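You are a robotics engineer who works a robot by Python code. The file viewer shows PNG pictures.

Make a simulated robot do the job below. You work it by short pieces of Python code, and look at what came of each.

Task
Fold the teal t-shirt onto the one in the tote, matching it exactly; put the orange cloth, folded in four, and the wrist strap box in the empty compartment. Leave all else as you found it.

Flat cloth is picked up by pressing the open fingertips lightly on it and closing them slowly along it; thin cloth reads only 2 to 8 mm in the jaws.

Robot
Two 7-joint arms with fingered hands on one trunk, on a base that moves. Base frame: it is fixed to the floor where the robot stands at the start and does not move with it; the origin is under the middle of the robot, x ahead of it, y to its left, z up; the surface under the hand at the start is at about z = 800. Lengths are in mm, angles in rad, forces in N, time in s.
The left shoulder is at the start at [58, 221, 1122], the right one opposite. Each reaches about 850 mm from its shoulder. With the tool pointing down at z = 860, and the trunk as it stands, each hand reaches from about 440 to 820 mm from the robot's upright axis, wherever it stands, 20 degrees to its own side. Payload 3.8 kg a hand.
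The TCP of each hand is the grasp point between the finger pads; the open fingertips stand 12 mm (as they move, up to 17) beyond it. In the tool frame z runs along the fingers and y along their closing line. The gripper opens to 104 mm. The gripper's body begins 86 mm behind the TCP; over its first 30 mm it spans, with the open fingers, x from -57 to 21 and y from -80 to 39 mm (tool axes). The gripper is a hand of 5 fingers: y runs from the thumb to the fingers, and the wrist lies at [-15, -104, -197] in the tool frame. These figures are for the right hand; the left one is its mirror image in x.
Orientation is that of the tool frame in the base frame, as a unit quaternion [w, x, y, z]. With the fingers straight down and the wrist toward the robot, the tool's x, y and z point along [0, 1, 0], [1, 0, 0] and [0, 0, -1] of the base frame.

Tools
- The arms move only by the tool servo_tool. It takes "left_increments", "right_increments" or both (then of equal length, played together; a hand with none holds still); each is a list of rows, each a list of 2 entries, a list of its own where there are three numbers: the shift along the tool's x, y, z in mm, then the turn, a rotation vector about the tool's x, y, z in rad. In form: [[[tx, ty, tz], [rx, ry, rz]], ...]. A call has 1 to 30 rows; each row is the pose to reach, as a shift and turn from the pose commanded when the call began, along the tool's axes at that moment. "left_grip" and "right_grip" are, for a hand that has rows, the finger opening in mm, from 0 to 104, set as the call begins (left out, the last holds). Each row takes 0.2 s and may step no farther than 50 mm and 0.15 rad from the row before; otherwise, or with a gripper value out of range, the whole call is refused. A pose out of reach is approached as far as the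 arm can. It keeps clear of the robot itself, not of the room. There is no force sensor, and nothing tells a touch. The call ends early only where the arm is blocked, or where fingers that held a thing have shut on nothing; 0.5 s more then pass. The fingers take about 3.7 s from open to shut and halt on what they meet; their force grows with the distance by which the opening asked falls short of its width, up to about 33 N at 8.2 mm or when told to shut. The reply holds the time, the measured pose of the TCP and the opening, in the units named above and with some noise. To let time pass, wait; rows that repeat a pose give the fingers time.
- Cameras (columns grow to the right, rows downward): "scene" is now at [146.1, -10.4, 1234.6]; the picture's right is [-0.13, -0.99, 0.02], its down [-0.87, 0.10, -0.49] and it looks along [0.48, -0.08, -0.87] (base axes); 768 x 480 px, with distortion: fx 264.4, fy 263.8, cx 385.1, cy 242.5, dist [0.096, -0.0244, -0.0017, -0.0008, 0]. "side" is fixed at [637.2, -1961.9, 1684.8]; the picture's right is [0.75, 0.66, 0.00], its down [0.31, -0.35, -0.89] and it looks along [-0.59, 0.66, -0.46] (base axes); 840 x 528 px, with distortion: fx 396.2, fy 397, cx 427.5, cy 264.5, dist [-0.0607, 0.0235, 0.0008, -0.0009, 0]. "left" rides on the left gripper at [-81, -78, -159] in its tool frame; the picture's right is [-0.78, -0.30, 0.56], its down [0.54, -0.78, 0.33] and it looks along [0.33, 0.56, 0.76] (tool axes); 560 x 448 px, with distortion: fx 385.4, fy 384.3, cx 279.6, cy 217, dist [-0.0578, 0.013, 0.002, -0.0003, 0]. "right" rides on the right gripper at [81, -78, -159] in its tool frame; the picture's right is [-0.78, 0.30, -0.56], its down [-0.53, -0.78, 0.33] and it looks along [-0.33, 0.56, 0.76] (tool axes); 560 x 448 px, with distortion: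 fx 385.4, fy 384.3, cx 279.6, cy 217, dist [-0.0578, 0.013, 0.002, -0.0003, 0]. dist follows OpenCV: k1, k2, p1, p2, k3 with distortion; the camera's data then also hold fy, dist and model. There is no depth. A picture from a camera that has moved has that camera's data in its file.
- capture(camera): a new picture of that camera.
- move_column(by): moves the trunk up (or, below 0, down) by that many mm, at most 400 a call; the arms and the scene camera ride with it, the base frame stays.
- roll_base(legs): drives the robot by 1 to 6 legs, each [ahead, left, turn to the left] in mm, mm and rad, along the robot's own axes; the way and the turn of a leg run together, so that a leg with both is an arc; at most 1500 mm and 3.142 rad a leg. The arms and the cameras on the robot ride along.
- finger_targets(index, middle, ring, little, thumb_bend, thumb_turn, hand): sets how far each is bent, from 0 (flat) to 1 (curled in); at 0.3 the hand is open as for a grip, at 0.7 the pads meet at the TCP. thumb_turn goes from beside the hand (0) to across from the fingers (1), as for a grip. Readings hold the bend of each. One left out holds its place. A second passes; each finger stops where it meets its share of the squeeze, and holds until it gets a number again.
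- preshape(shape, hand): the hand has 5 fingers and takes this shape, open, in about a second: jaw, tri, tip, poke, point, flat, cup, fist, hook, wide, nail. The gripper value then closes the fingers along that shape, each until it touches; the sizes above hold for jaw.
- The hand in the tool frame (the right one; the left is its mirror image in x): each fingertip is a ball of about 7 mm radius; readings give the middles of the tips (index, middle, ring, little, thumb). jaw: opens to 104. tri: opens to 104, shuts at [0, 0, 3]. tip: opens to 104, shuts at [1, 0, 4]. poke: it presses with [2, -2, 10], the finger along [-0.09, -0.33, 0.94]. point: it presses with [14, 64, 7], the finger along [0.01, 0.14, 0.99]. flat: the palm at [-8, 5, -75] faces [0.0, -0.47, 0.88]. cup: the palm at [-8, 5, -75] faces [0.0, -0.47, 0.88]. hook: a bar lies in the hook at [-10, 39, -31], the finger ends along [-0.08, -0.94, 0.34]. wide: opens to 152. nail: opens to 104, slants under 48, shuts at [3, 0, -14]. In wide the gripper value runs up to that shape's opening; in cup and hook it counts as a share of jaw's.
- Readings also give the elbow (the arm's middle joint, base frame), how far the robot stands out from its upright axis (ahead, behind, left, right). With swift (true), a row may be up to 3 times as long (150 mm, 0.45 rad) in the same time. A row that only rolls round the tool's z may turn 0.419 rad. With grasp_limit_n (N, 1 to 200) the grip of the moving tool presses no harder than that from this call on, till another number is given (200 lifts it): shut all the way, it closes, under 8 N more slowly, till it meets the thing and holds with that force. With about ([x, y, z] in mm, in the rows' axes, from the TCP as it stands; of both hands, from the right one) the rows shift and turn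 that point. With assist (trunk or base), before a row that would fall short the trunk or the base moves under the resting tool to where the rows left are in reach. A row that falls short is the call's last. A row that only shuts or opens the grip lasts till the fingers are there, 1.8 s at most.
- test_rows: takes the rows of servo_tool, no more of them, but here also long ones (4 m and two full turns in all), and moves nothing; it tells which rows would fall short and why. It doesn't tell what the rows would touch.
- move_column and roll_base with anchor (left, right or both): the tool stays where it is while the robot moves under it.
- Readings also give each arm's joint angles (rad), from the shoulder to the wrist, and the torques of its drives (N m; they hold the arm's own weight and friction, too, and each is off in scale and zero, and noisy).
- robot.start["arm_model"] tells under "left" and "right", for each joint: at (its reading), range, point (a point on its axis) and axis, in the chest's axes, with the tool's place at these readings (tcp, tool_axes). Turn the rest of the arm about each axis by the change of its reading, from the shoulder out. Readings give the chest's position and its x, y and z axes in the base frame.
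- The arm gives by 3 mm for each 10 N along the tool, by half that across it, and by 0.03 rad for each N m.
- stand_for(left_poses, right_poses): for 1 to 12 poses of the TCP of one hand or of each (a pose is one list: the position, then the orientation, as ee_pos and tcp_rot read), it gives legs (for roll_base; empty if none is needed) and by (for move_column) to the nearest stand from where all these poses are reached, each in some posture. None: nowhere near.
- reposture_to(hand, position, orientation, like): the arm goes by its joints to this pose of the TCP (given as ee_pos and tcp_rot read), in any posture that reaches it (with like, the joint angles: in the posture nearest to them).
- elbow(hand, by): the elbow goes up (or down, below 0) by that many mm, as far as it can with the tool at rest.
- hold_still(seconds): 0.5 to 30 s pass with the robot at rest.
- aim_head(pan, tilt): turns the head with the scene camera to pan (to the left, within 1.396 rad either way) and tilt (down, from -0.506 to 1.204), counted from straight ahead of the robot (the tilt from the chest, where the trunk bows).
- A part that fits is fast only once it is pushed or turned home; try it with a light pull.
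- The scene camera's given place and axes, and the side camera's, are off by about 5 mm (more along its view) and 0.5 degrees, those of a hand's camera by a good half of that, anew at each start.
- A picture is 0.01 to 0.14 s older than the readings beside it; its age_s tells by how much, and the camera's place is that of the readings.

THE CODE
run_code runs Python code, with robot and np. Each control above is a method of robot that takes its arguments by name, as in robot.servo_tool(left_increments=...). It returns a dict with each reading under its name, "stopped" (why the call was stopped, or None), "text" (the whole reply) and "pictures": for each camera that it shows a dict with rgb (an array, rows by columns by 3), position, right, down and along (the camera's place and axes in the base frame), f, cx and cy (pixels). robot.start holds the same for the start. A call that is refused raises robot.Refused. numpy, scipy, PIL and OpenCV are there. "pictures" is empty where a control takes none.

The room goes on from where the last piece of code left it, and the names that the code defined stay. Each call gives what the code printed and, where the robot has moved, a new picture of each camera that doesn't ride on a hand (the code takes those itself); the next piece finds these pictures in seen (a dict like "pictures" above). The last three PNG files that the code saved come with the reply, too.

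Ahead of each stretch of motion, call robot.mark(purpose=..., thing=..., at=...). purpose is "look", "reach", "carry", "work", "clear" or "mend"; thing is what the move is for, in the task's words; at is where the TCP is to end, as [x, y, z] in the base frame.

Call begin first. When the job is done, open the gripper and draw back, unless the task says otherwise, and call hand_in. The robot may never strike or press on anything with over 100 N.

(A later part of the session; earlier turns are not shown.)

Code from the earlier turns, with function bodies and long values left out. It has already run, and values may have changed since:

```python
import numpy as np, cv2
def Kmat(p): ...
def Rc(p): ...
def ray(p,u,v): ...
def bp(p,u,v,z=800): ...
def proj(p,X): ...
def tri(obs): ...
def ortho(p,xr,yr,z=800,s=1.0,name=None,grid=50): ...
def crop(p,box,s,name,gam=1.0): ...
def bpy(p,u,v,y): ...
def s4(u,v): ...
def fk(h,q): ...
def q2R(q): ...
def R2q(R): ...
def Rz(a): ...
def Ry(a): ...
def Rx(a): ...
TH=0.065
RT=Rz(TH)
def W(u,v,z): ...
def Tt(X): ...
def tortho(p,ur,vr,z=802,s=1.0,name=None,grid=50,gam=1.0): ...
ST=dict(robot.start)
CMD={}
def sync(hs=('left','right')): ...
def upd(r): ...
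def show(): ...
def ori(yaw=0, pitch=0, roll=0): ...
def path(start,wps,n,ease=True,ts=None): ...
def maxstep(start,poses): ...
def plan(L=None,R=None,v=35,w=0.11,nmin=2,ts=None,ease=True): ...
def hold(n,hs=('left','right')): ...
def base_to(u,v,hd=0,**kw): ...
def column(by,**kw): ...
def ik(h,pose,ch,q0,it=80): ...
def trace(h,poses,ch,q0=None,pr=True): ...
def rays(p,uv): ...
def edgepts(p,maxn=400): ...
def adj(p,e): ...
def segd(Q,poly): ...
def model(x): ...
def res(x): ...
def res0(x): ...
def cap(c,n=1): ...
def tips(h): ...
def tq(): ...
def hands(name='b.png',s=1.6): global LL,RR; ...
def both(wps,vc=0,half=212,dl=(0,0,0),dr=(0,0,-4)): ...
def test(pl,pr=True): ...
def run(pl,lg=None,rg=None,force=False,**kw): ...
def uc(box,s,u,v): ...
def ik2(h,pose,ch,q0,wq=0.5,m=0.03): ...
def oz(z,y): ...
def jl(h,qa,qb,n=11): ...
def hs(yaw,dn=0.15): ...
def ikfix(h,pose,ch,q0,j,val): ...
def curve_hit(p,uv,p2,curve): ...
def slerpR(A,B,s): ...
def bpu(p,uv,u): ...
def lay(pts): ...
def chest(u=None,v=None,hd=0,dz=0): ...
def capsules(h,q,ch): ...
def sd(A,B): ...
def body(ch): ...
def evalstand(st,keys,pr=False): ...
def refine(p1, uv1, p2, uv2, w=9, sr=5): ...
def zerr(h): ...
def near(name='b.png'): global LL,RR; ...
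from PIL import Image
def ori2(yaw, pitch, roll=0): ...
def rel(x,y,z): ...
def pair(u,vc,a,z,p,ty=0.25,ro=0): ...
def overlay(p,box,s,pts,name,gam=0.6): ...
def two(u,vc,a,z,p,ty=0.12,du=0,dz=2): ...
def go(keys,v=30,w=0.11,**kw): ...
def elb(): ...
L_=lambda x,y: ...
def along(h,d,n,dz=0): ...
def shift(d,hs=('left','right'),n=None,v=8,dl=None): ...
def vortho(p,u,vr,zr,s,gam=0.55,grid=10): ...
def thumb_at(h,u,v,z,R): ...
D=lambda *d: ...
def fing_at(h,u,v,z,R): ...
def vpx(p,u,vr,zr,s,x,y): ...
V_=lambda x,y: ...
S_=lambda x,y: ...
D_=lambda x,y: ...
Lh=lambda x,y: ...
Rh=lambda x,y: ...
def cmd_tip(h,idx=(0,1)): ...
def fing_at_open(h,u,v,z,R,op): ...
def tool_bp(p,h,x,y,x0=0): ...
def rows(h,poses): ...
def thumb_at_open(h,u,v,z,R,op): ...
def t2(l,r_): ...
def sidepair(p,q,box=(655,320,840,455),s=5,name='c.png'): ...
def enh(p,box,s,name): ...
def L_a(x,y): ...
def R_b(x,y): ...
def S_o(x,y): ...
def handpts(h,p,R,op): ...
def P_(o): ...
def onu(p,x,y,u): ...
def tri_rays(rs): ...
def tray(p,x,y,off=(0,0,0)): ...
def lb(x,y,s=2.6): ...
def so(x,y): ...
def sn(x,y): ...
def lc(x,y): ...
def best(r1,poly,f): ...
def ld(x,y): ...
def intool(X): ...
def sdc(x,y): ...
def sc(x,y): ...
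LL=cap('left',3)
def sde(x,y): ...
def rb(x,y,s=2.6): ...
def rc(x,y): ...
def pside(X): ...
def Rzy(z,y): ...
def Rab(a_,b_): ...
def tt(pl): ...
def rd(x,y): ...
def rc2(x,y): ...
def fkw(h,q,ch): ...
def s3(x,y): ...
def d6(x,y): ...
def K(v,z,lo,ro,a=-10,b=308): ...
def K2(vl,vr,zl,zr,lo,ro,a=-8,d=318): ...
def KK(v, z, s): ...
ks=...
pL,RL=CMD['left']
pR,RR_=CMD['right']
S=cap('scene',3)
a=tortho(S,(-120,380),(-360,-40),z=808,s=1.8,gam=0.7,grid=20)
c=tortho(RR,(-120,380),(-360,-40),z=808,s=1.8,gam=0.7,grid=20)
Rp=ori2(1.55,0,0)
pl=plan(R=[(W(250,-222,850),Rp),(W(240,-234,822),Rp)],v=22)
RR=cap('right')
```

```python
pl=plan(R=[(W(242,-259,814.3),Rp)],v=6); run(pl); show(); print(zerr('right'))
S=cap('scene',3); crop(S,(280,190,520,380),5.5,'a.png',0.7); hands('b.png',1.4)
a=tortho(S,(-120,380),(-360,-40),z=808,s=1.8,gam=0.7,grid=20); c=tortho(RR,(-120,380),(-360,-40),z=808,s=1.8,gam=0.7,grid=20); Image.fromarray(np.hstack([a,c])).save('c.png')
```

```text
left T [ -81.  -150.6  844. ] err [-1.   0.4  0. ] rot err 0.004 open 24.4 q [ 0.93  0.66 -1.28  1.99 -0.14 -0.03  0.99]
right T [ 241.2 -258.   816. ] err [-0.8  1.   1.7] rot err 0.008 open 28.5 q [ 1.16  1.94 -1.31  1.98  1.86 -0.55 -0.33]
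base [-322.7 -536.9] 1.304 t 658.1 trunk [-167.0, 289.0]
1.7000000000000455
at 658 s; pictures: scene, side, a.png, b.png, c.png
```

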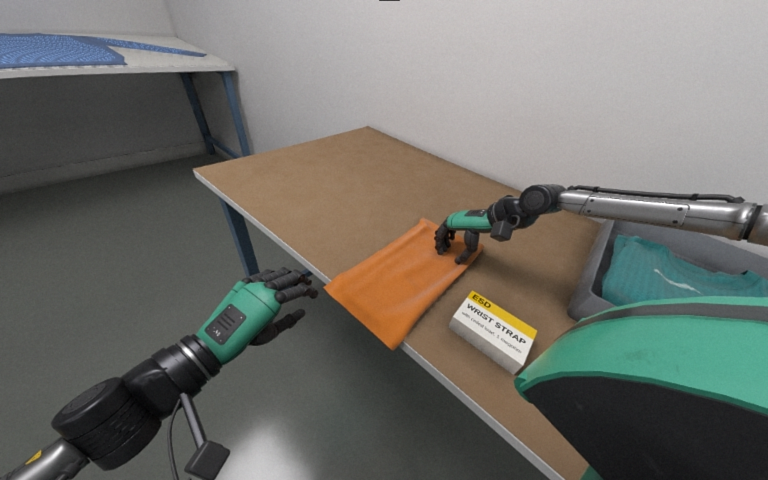

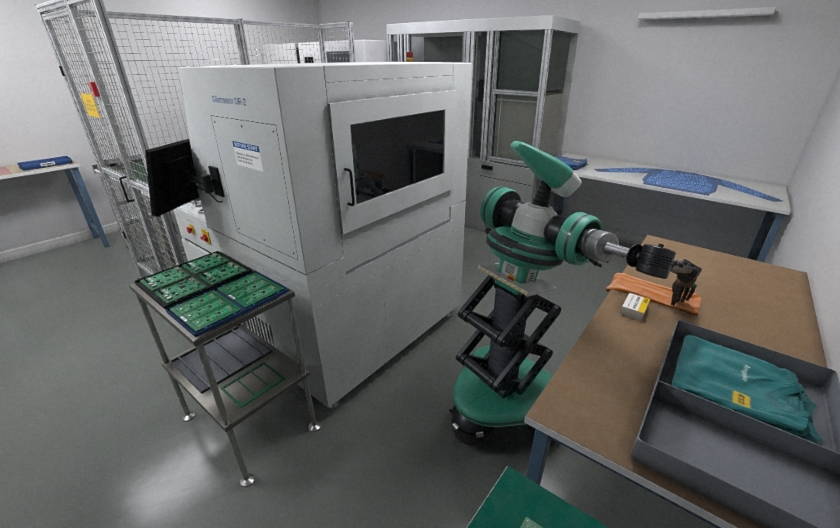

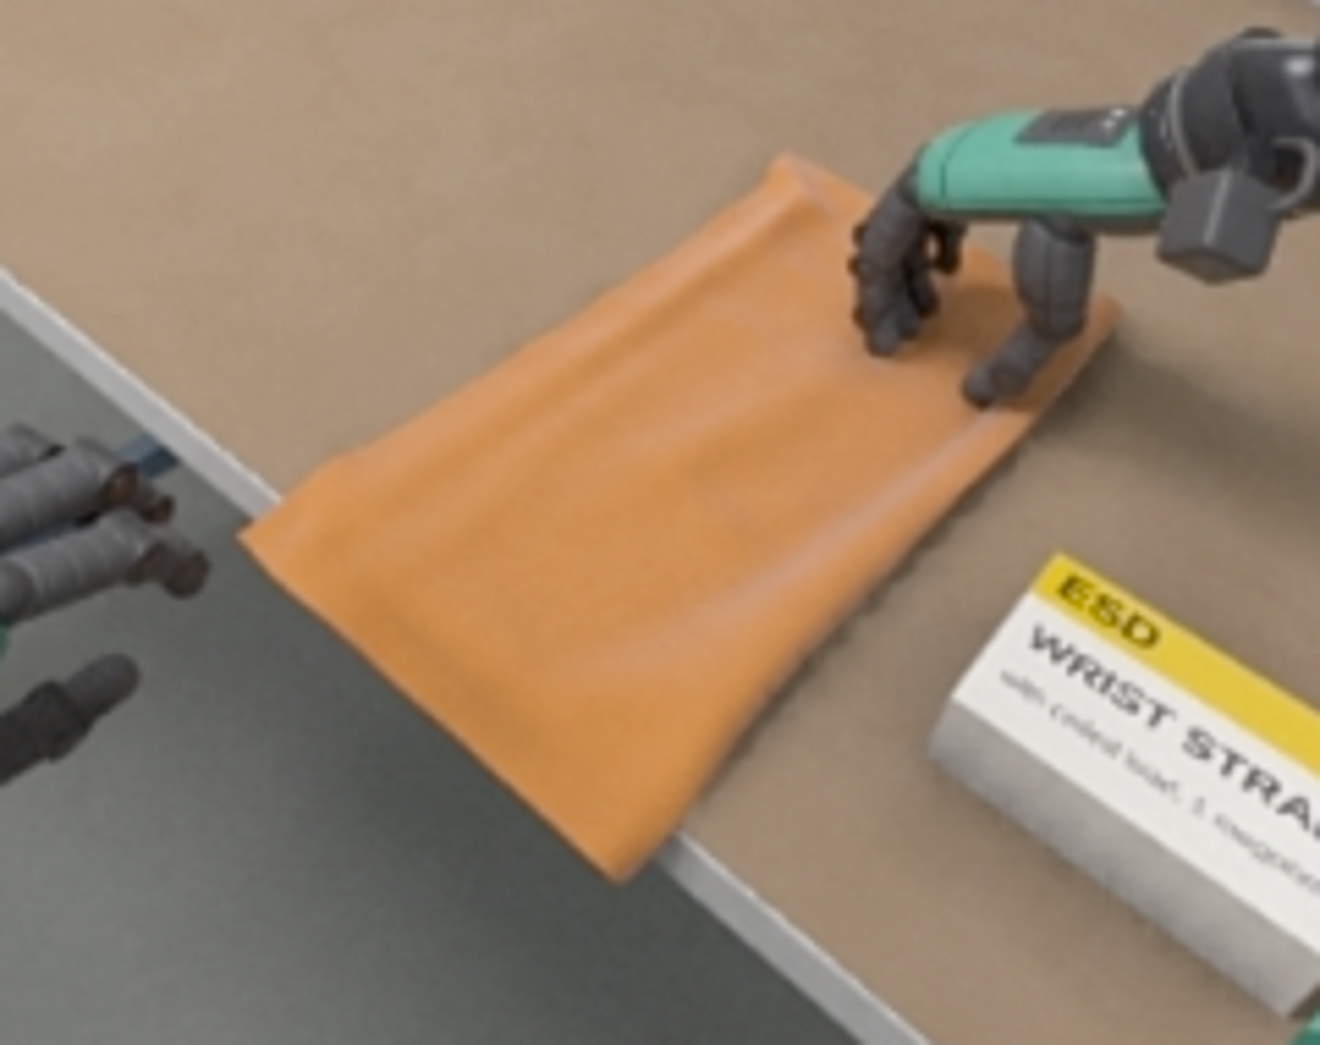

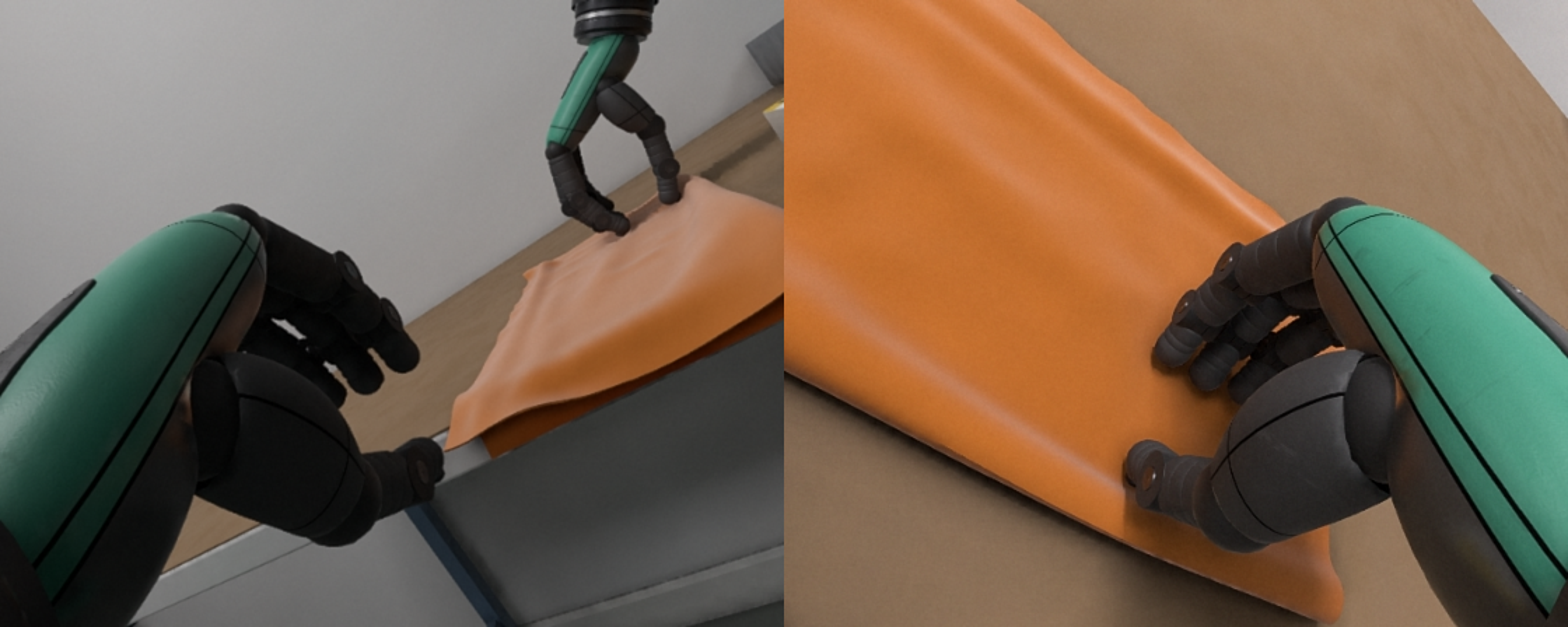

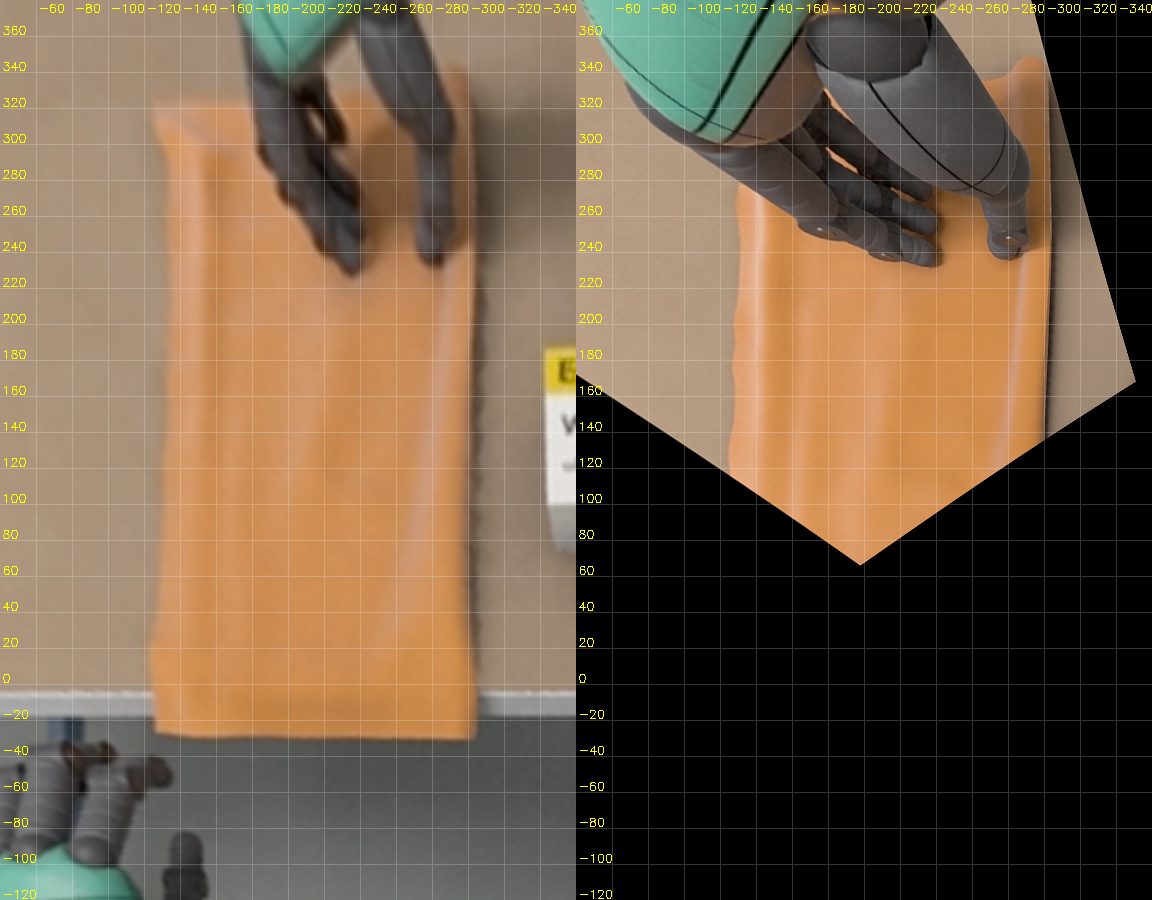

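```python
print('top corner',tri_rays([tray(S,280+240/5.5,190+540/5.5),tray(LL,446/1.4,449/1.4)]))
def OR(h,th,rho=0.3,hd=0):
    s=-1 if h=='left' else 1   # inward
    y=np.array([np.cos(th),0,np.sin(th)]); z=np.array([np.sin(th),0,-np.cos(th)])*np.cos(rho)+np.array([0,s,0])*np.sin(rho)
    return RT@Rz(hd)@np.column_stack([np.cross(y,z),y,z])
print(np.abs(OR('right',0.5,0)-ori2(0,0.5,0)).max())
def K3(u,z,th,vl=-152,vr=-282): return {'left':(W(u,vl,z),OR('left',th)),'right':(W(u,vr,z),OR('right',th))}
keys2=[K3(-60,806,1.2),K3(-10,808,1.2),K3(-50,900,0.9),K3(-70,996,0.55),K3(-28,956,0.45),K3(50,890,0.2),K3(112,826,0.0)]
for ub in(-560,-600,-640):
    for dz in(-40,0): print(ub,dz,round(evalstand((ub,-217,0,dz),keys2)))
_=evalstand((-610,-217,0,-40),keys2,True)
```

```text
top corner (array([ -22.6, -121.8,  798.3]), [1.9, 1.9])
1.1102230246251565e-16
-560 -40 -12
-560 0 8
-600 -40 19
-600 0 19
-640 -40 19
-640 0 19
[('left', [0.97, 0.82, -1.58, 1.91, -1.29, -1.17, 2.23], 0, 215, 55), ('right', [0.97, 0.82, -1.58, 1.91, -1.29, -1.17, 2.23], 0, 215, 55)] 19
[('left', [1.04, 0.75, -1.56, 1.76, -1.26, -1.09, 2.3], 0, 232, 57), ('right', [1.04, 0.75, -1.56, 1.76, -1.26, -1.09, 2.3], 0, 232, 57)] 19
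[('left', [1.03, 0.94, -1.26, 2.26, -0.54, -1.0, 1.74], 0, 168, 88), ('right', [1.03, 0.94, -1.26, 2.26, -0.54, -1.0, 1.74], 0, 168, 88)] 19
[('left', [1.27, 0.89, -0.95, 2.36, 0.4, -1.29, 1.32], 0, 131, 130), ('right', [1.27, 0.89, -0.95, 2.36, 0.4, -1.29, 1.32], 0, 131, 130)] 19
[('left', [1.22, 0.81, -0.94, 2.17, 0.44, -1.21, 1.23], 0, 182, 112), ('right', [1.22, 0.81, -0.94, 2.17, 0.44, -1.21, 1.23], 0, 182, 112)] 19
[('left', [1.28, 0.61, -0.97, 1.7, 0.66, -1.13, 1.01], 0, 243, 106), ('right', [1.28, 0.61, -0.97, 1.7, 0.66, -1.13, 1.01], 0, 243, 106)] 19
[('left', [1.35, 0.37, -0.97, 1.16, 0.83, -1.07, 0.74], 0, 225, 110), ('right', [1.35, 0.37, -0.97, 1.16, 0.83, -1.07, 0.74], 0, 225, 110)] 19
at 658 s; pictures: none, as the robot has not moved
```

```python
b=ST['robot x, y, heading']; hd=b[2]-TH; B=Tt([b[0],b[1],0])
def RF(a,l,z): p=B+Rz(hd)@np.array([a,l,0]); return W(p[0],p[1],z)
tl=(RF(520,72,895),OR('left',1.0,hd=hd)); tr=(RF(520,-72,895),OR('right',1.0,hd=hd))
print(Tt(tl[0]).round(),Tt(tr[0]).round())
pR,RR_=CMD['right']; pL,RL=CMD['left']
pl=plan(L=[(pL+D(-8,4,3),RL),(pL+D(-100,90,35),slerpR(RL,tl[1],0.6)),tl],R=[(pR+D(0,0,30),RR_),(W(90,-150,925),slerpR(RR_,tr[1],0.5)),tr],v=38,ts=[0,0.16,0.6,1])
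print(len(pl['left']),tt(pl))
dm=[]
for a,c in zip(pl['left'],pl['right']):
    A,ra=handpts('left',*a,40); C,rc=handpts('right',*c,40); dm.append(round((np.linalg.norm(A[:,None]-C[None],axis=2)-ra[:,None]-rc[None]).min()))
print(dm)
print([round((handpts('right',*c,40)[0][:,2]-handpts('right',*c,40)[1]).min()) for c in pl['right']])
```

```text
[-255.  -16.  895.] [-116.  -54.  895.]
20 ok
[264, 265, 269, 274, 285, 292, 290, 285, 275, 264, 252, 240, 225, 192, 156, 117, 81, 55, 40, 35]
[805, 809, 817, 827, 839, 851, 864, 877, 889, 898, 902, 901, 899, 896, 891, 884, 876, 869, 865, 863]
at 658 s; pictures: scene, side
```

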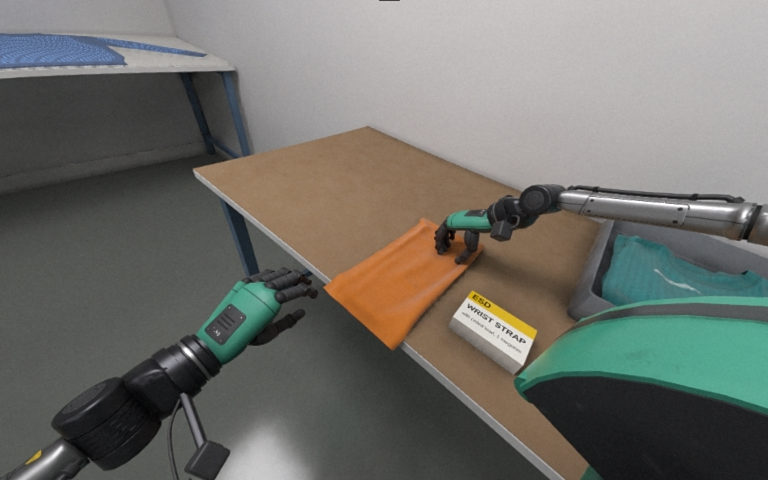

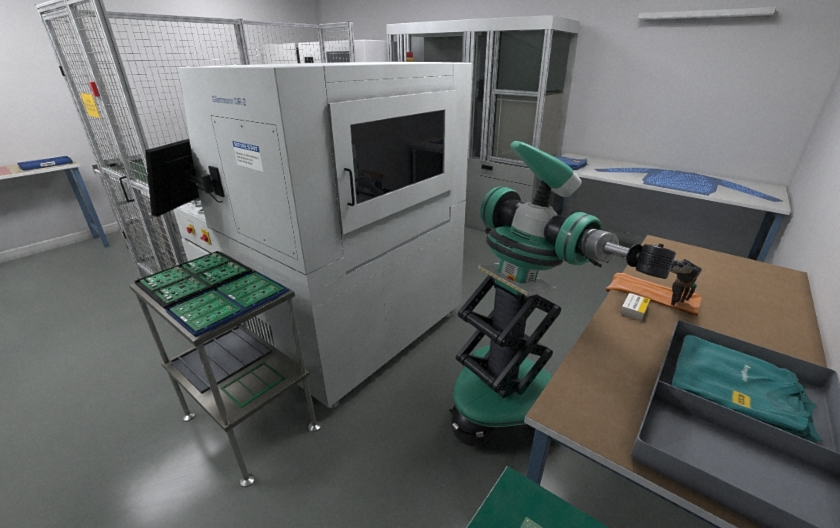

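```python
robot.mark(purpose='reach',thing='orange cloth',at=W(-10,-282,808).round().tolist())
run(pl,lg=46,rg=46); show(); elb()
r=base_to(-612,-217,0); show(); elb()
upd(robot.aim_head(pan=0,tilt=0.45))
S=cap('scene',3); crop(S,(240,130,540,380),4.5,'a.png',0.8); hands('b.png',1.4)
a=tortho(S,(-120,380),(-380,-60),z=808,s=1.8,gam=0.7,grid=20); b=tortho(LL,(-120,380),(-380,-60),z=808,s=1.8,gam=0.7,grid=20); c=tortho(RR,(-120,380),(-380,-60),z=808,s=1.8,gam=0.7,grid=20); Image.fromarray(np.hstack([a,b,c])).save('c.png')
```

```text
left T [-256.1  -15.9  894.9] err [-1.1  0.4 -0.1] rot err 0.008 open 44.8 q [ 0.07  0.42 -0.46  2.31 -0.7  -0.51  1.07]
right T [-116.7  -54.2  895.2] err [-0.6  0.   0.2] rot err 0.004 open 46.6 q [ 1.48  0.99 -1.91  2.32 -0.75 -1.25  2.08]
base [-322.7 -536.9] 1.304 t 662.6 trunk [-167.0, 289.0]
elbows [-627. -396.  809.] [ 172. -419. 1018.]
left T [ -89.2 -157.3  894.8] err [0. 0. 0.] rot err 0.0 open 44.8 q [ 0.07  0.42 -0.46  2.31 -0.7  -0.51  1.07]
right T [ -92.1 -302.2  894.9] err [0. 0. 0.] rot err 0.0 open 46.6 q [ 1.48  0.99 -1.91  2.32 -0.75 -1.25  2.08]
base [-609.8 -216.1] -0.018 t 666.3 trunk [-167.0, 289.0]
elbows [-549.  111.  809.] [-376. -671. 1018.]
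at 668 s; pictures: scene, side, a.png, b.png, c.png
```

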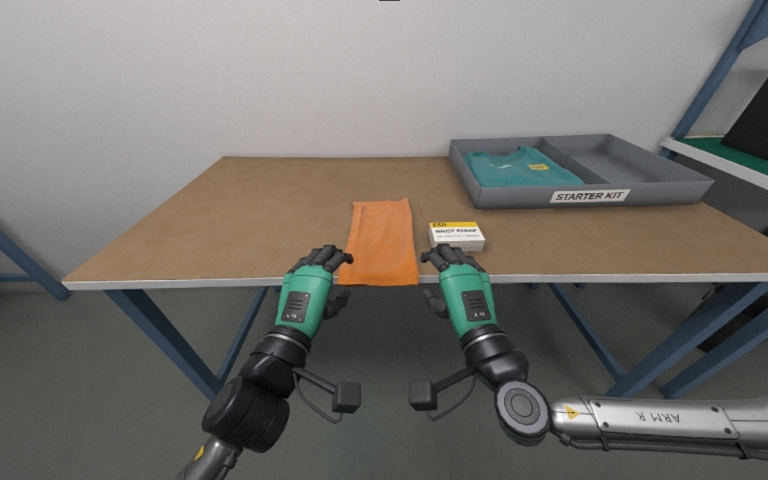

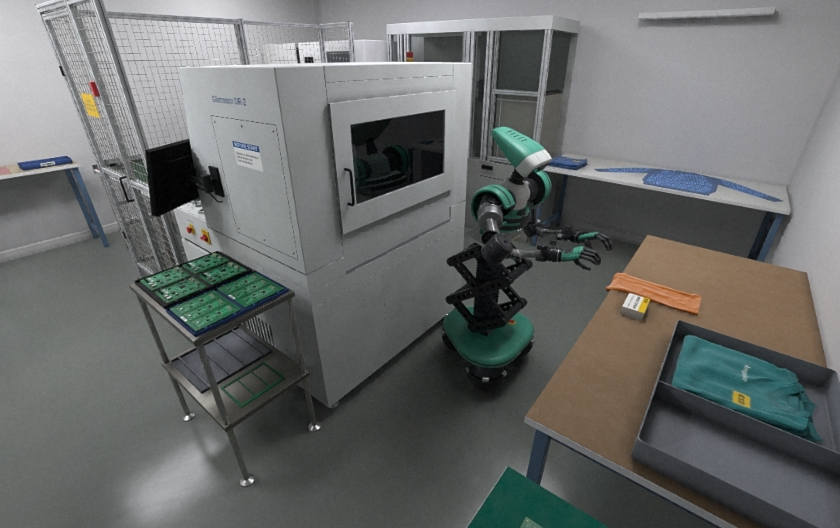

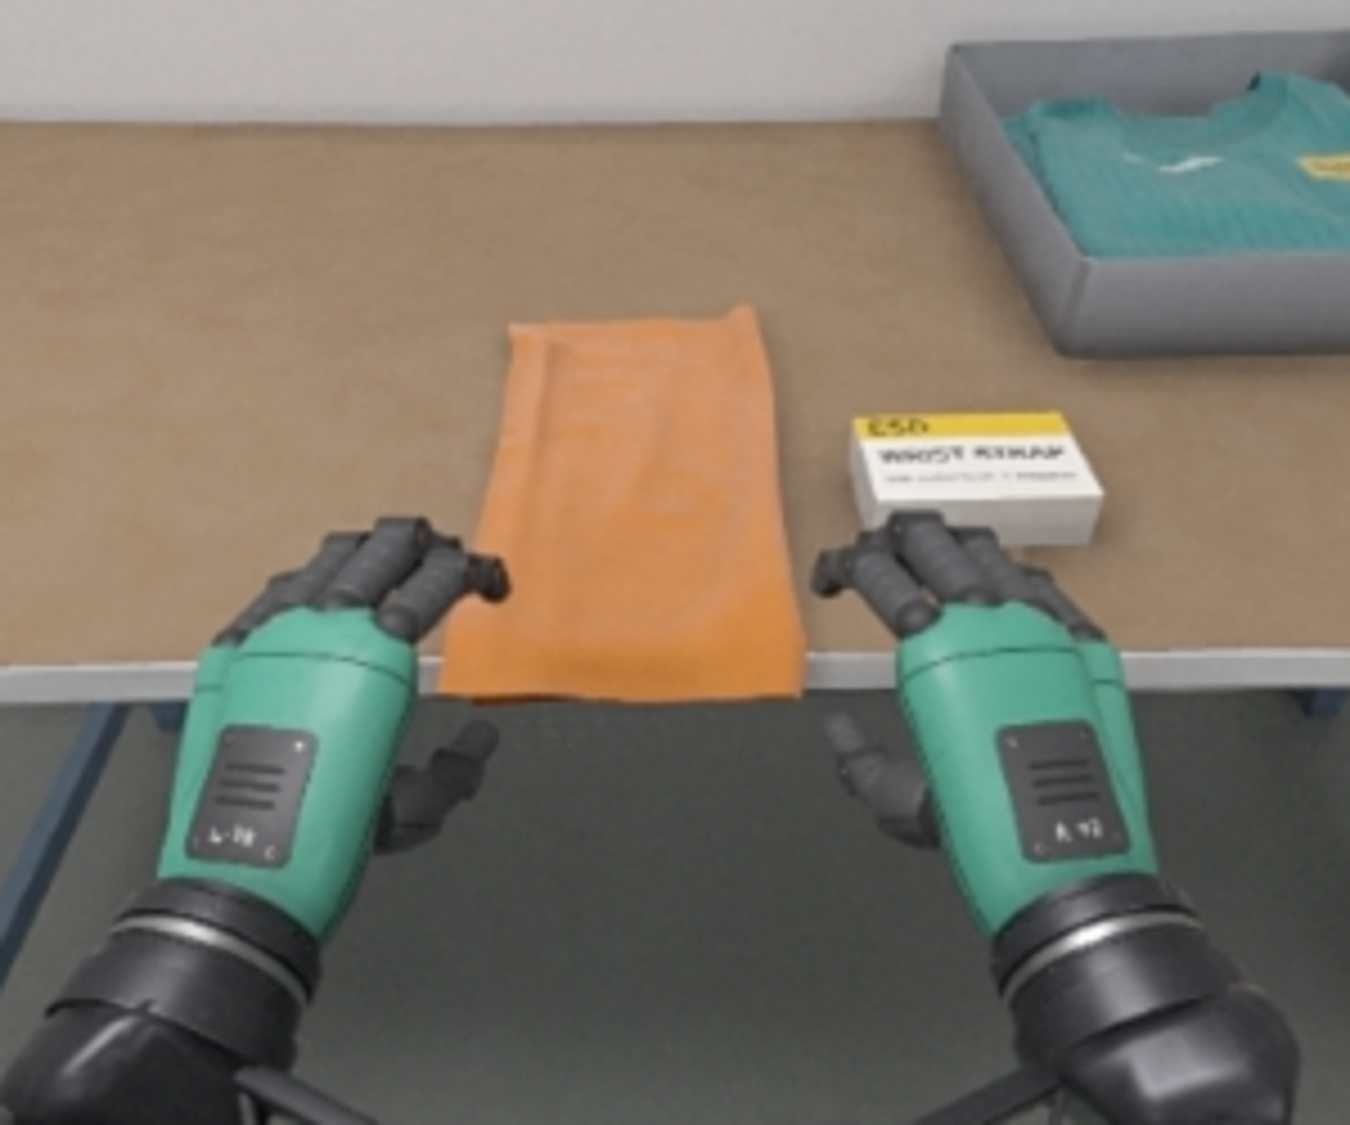

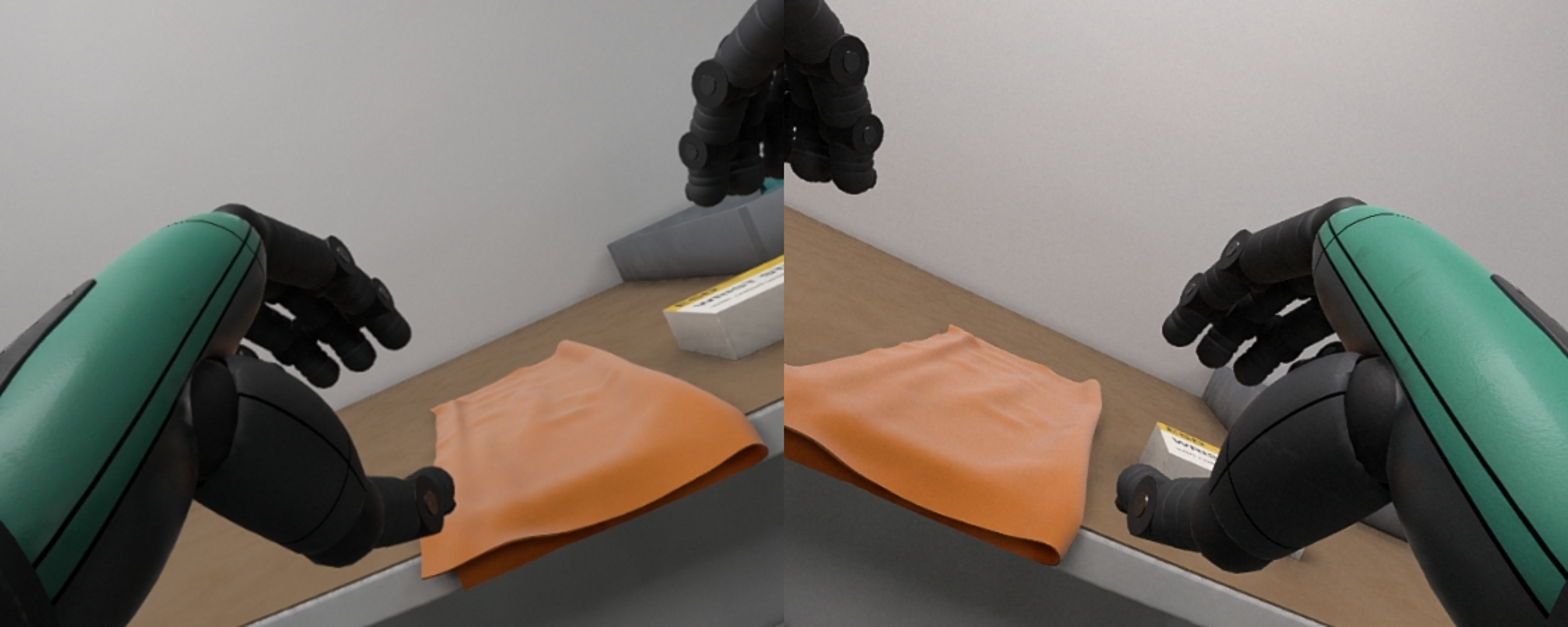

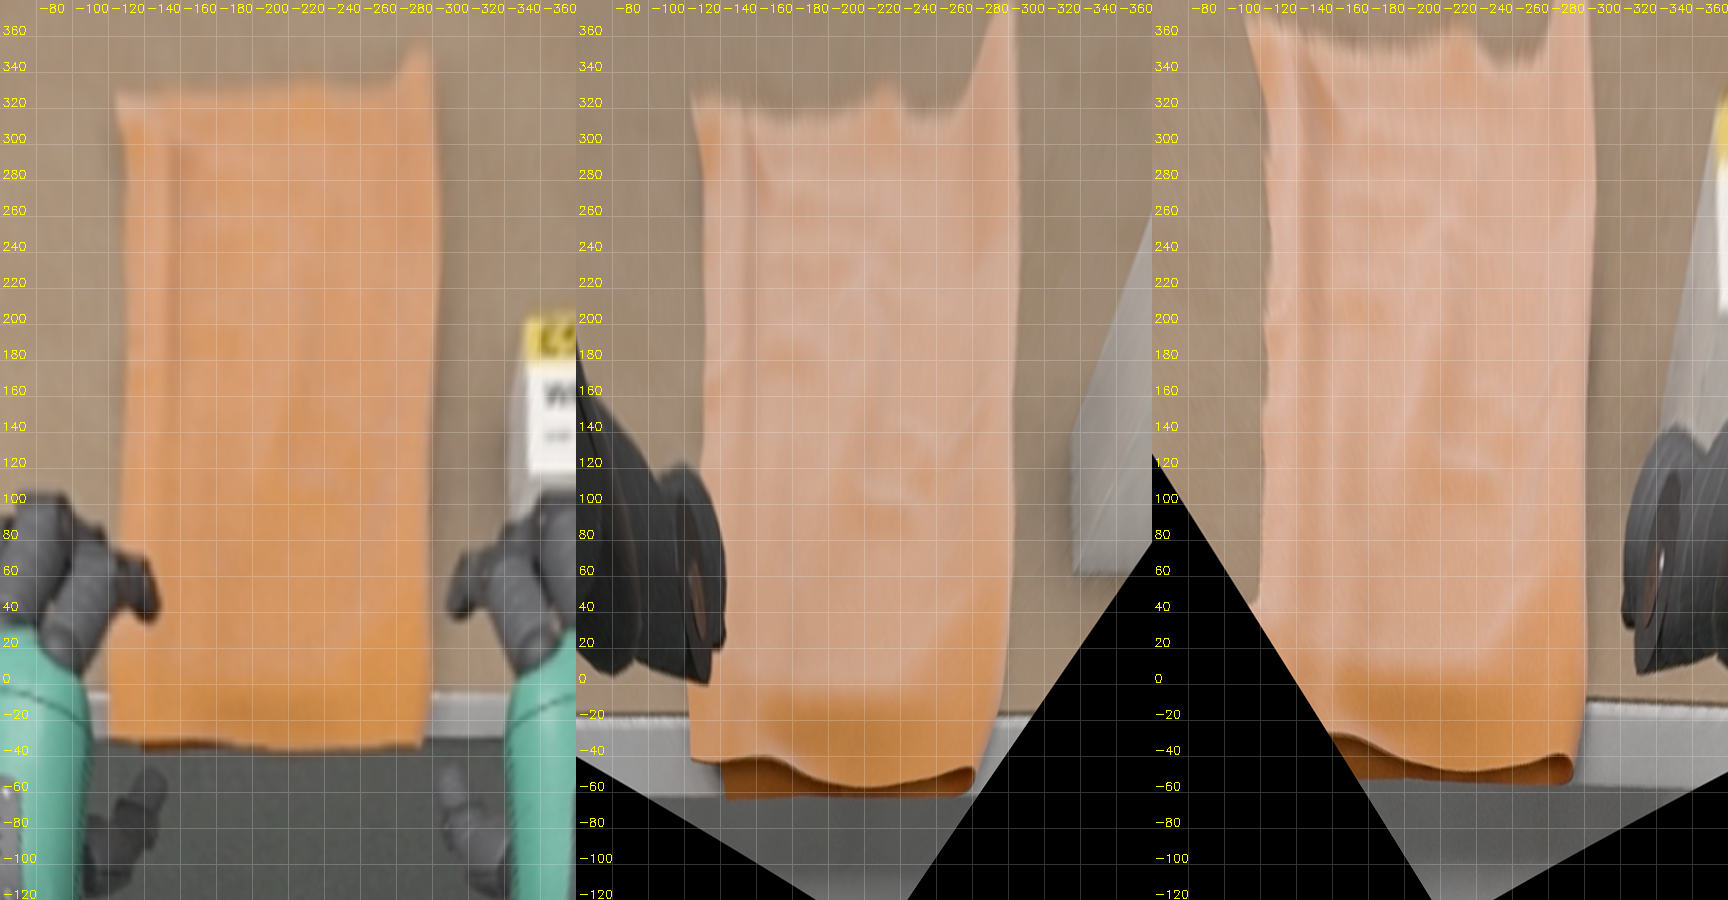

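```python
sc=lambda x,y:(240+x/4.5-0.4,130+y/4.5-0.4)
print('top L',tri_rays([tray(S,*sc(438,692)),tray(LL,422/1.4,578/1.4)]))
print('bot L',tri_rays([tray(S,*sc(475,703)),tray(LL,464/1.4,589/1.4)]))
print('fold',tri_rays([tray(S,*sc(800,696)),tray(LL,767/1.4,453/1.4)]),tri_rays([tray(S,*sc(800,696)),tray(RR,(1059-784)/1.4,561/1.4)]),tri_rays([tray(LL,767/1.4,453/1.4),tray(RR,(1059-784)/1.4,561/1.4)]))
print('edge scene',Tt(bp(S,*sc(900,652),803.5)),Tt(bp(S,*sc(430,657),803.5)))
print('edge L',Tt(bp(LL,400/1.4,563/1.4,803.5)),Tt(bp(LL,765/1.4,405/1.4,803.5)),'edge R',Tt(bp(RR,(1100-784)/1.4,535/1.4,803.5)))
keys3=[K3(-60,806,1.15,-157,-277),K3(-10,808,1.15,-157,-277),K3(-50,900,0.9,-157,-277),K3(-70,996,0.55,-157,-277),K3(-28,956,0.45,-157,-277),K3(50,890,0.2,-157,-277),K3(112,826,0.0,-157,-277)]
for n in (1,2,4,7):
    pl=plan(L=[k['left'] for k in keys3[:n]],R=[k['right'] for k in keys3[:n]]); print(n,tt(pl))
```

```text
top L (array([ -18.3, -118.5,  797.1]), [0.1, 0.1])
bot L (array([  -9.4, -133.8,  779.3]), [0.1, 0.1])
fold (array([ -12.6, -297.6,  784.8]), [0.3, 0.3]) (array([ -20.4, -296.6,  793.5]), [0.6, 0.6]) (array([ -10.6, -298.5,  786. ]), [2.2, 2.2])
edge scene [  -0.64697787 -347.11763585  803.5       ] [  -0.57089036 -112.94466346  803.5       ]
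edge L [  -7.2738962  -108.48971382  803.5       ] [  -5.20415859 -309.89223334  803.5       ] edge R [   0.87362064 -313.83815903  803.5       ]
1 ok
2 ok
4 ok
7 ok
at 668 s; pictures: scene, side
```

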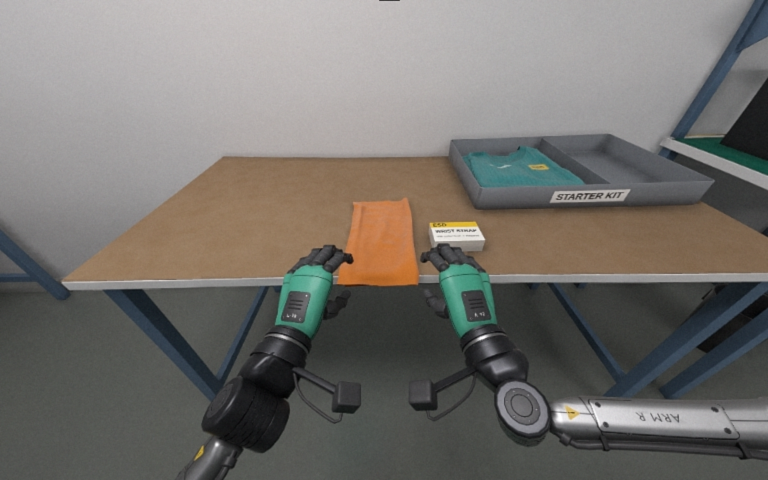

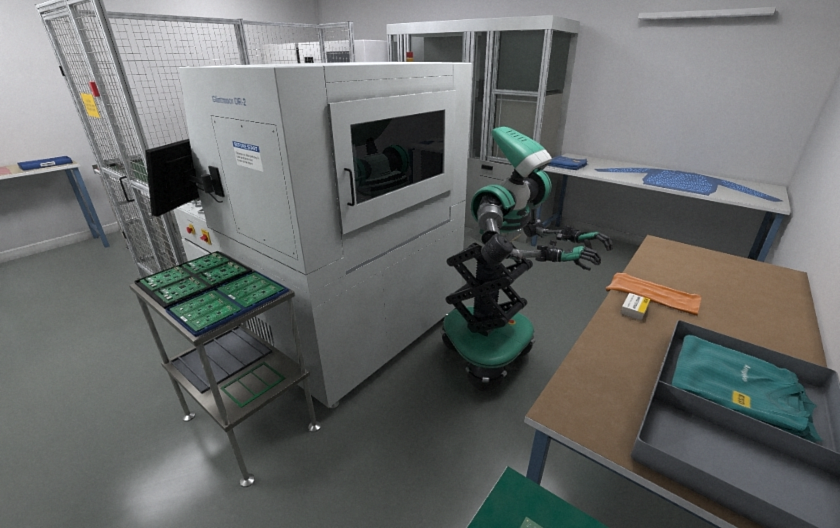

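```python
VL,VR=-152,-280; TH2=1.15; OP=60
def TK(u,z,op=OP,th=TH2): return {'left':thumb_at_open('left',u,VL,z+2,OR('left',th),op),'right':thumb_at_open('right',u,VR,z,OR('right',th),op)}
ks=[TK(-70,790),TK(-42,764),TK(-9,764)]
pl=plan(L=[k['left'] for k in ks],R=[k['right'] for k in ks],v=16)
print(len(pl['left']),tt(pl))
run(pl,lg=OP,rg=OP); show(); elb(); print(tips('left'),tips('right'))
near('b.png'); S=cap('scene',3); crop(S,(300,230,470,340),8,'a.png',0.7)
```

```text
18 ok
left T [   5.  -151.3  801.9] err [ 0.6 -0.1  0.2] rot err 0.004 open 58.1 q [ 0.32  0.4  -0.59  1.7  -1.8  -0.44  2.27]
right T [   4.2 -279.6  800.2] err [-0.1  1.2  0.5] rot err 0.003 open 57.7 q [ 1.34  0.65 -1.93  1.67 -1.04 -1.22  2.42]
base [-609.8 -216.2] -0.018 t 672.8 trunk [-167.0, 289.0]
elbows [-480.  100.  811.] [-326. -597.  965.]
[[  21.2 -158.1  834.5]
 [  27.1 -141.6  832.4]
 [  28.4 -125.8  831.5]
 [  21.7 -106.8  836.8]
 [  -8.1 -152.1  766.7]] [[  21.9 -272.3  833.4]
 [  26.1 -288.9  831.3]
 [  27.2 -305.6  831.5]
 [  20.8 -323.6  835.2]
 [ -10.1 -279.1  765.2]]
at 673 s; pictures: scene, side, b.png, a.png
```

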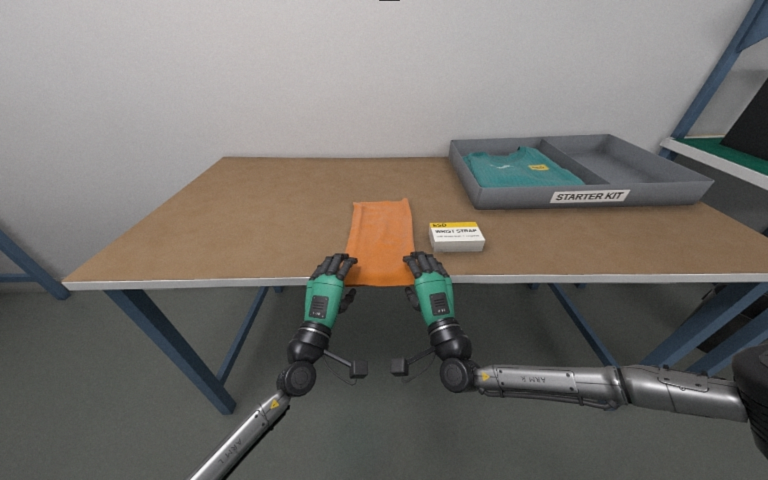

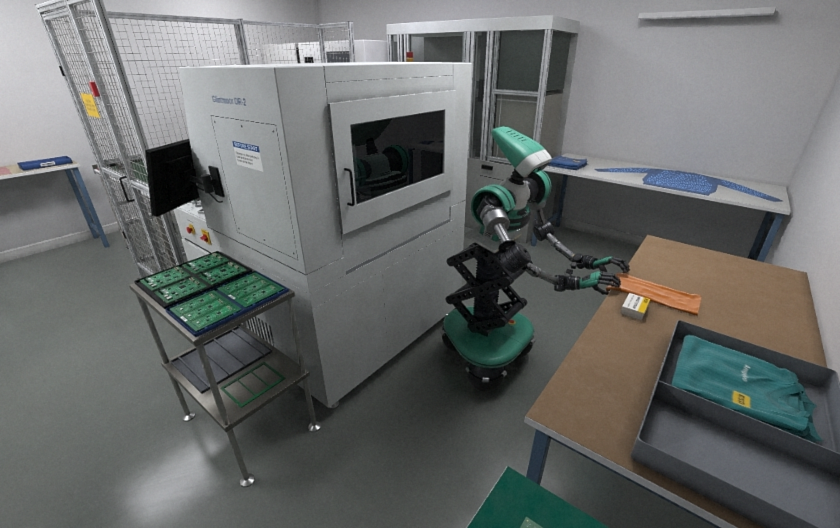

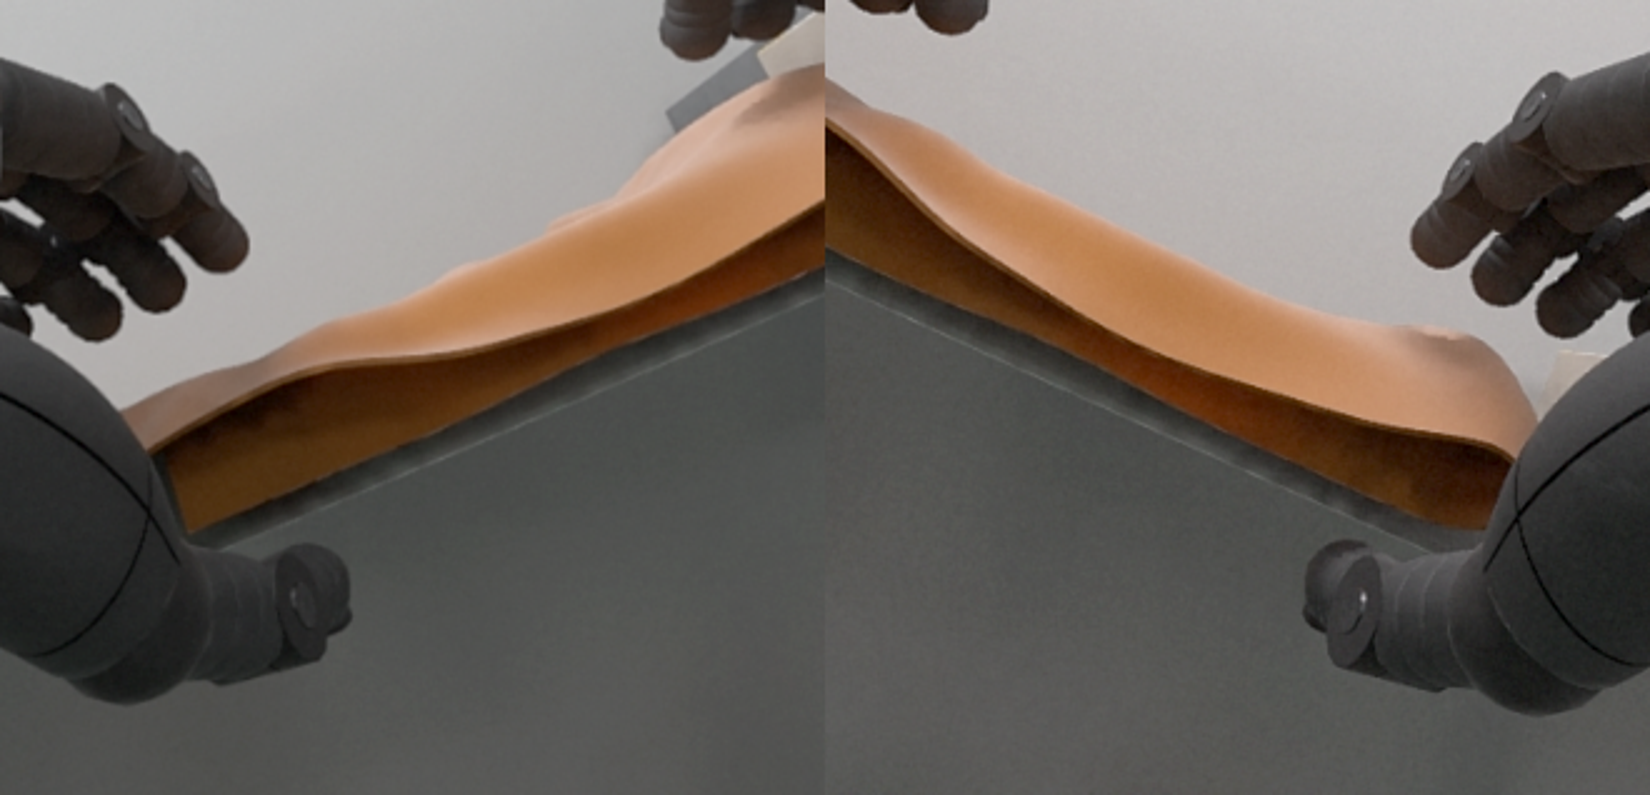

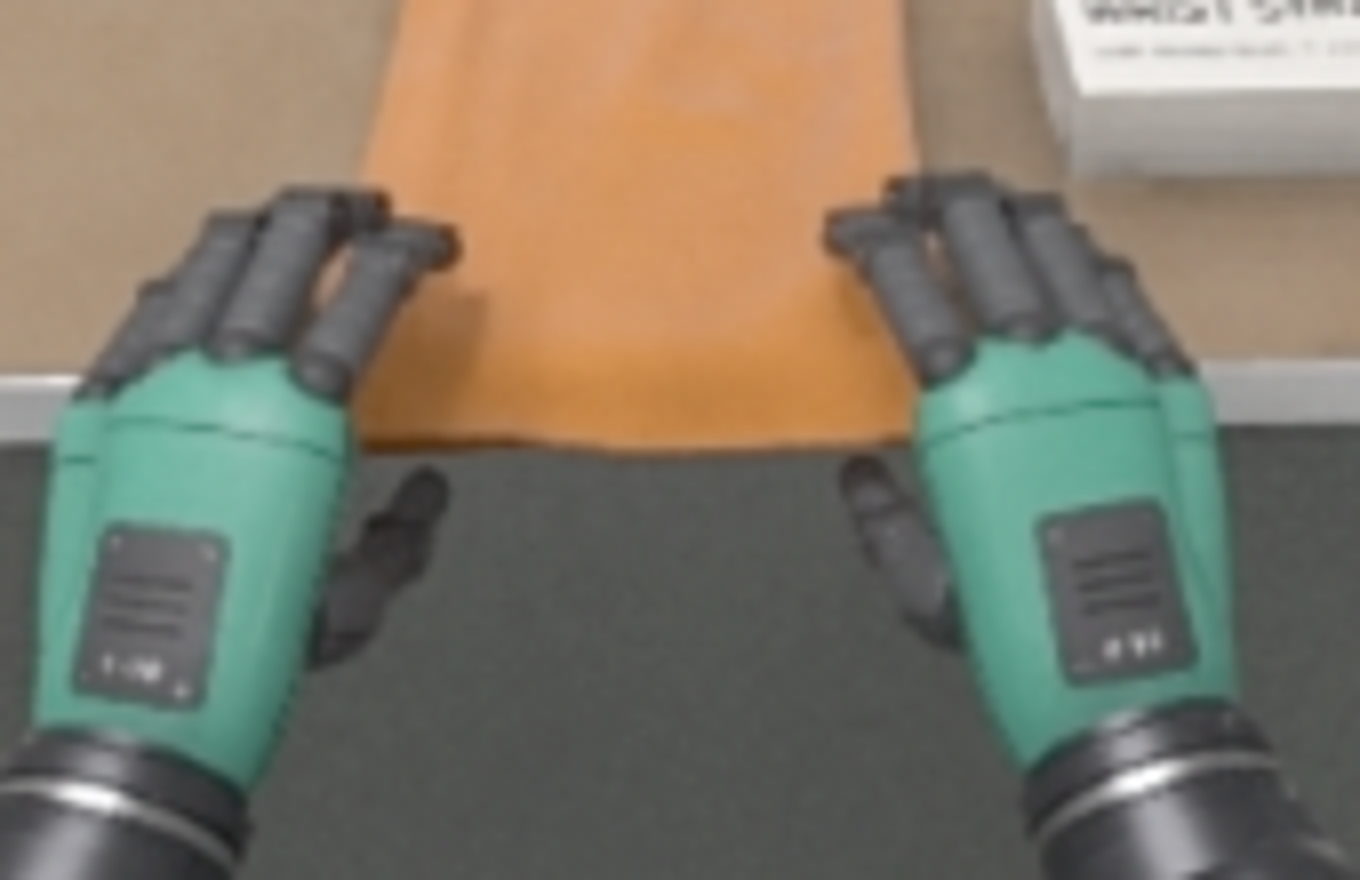

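```python
print('bot L',tri_rays([tray(S,*sc(475,703)),tray(LL,190+190/2.5,130+535/2.5)]))
def atu(p,x,y,u):
    c,d=tray(p,x,y); return (c+d*(u-c[0])/d[0]).round(1)
print('table lower edge',atu(LL,190+500/2.5,130+430/2.5,0),atu(RR,40+(1200-825)/2.5,130+448/2.5,0))
print('cloth lower edge',atu(LL,190+330/2.5,130+475/2.5,-10),atu(RR,40+(1400-825)/2.5,130+507/2.5,-10))
OP2=24
seq=[(-7.5,767,57),(-7.5,772,52),(-7.5,778,46),(-7.5,784,40),(-7.5,790,35),(-7.5,796,29),(-7.5,801,24),(-7.5,804,24)]
ks=[TK(u,z,op) for u,z,op in seq]
pl={h:[k[h] for k in ks] for h in('left','right')}
run(pl,lg=OP2,rg=OP2); show(); print(tips('left'),tips('right'))
near('b.png'); S=cap('scene',3); crop(S,(300,230,470,340),8,'a.png',0.7)
```

```text
bot L (array([  -9.3, -133.7,  779.8]), [0.0, 0.0])
table lower edge [   0.  -193.8  774.4] [   0.  -246.3  776.7]
cloth lower edge [ -10.  -162.   780.1] [ -10.  -283.3  782.1]
left T [  -1.1 -151.2  825.3] err [0.4 0.  0.1] rot err 0.002 open 24.4 q [ 0.28  0.37 -0.53  1.79 -1.7  -0.38  2.12]
right T [  -1.7 -279.9  823.4] err [-0.2  0.9  0.2] rot err 0.003 open 22.2 q [ 1.37  0.7  -1.91  1.76 -1.01 -1.21  2.37]
base [-609.7 -216.3] -0.018 t 674.8 trunk [-167.0, 289.0]
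[[   8.7 -158.3  842.1]
 [  13.3 -141.6  839.4]
 [  15.5 -125.5  840.3]
 [   8.2 -106.3  843.6]
 [  -7.6 -152.1  805.5]] [[   8.1 -272.5  839.7]
 [  12.2 -289.2  838.5]
 [  14.7 -305.4  837.2]
 [   8.1 -324.6  842.3]
 [  -6.6 -278.9  804.8]]
at 675 s; pictures: scene, side, b.png, a.png
```

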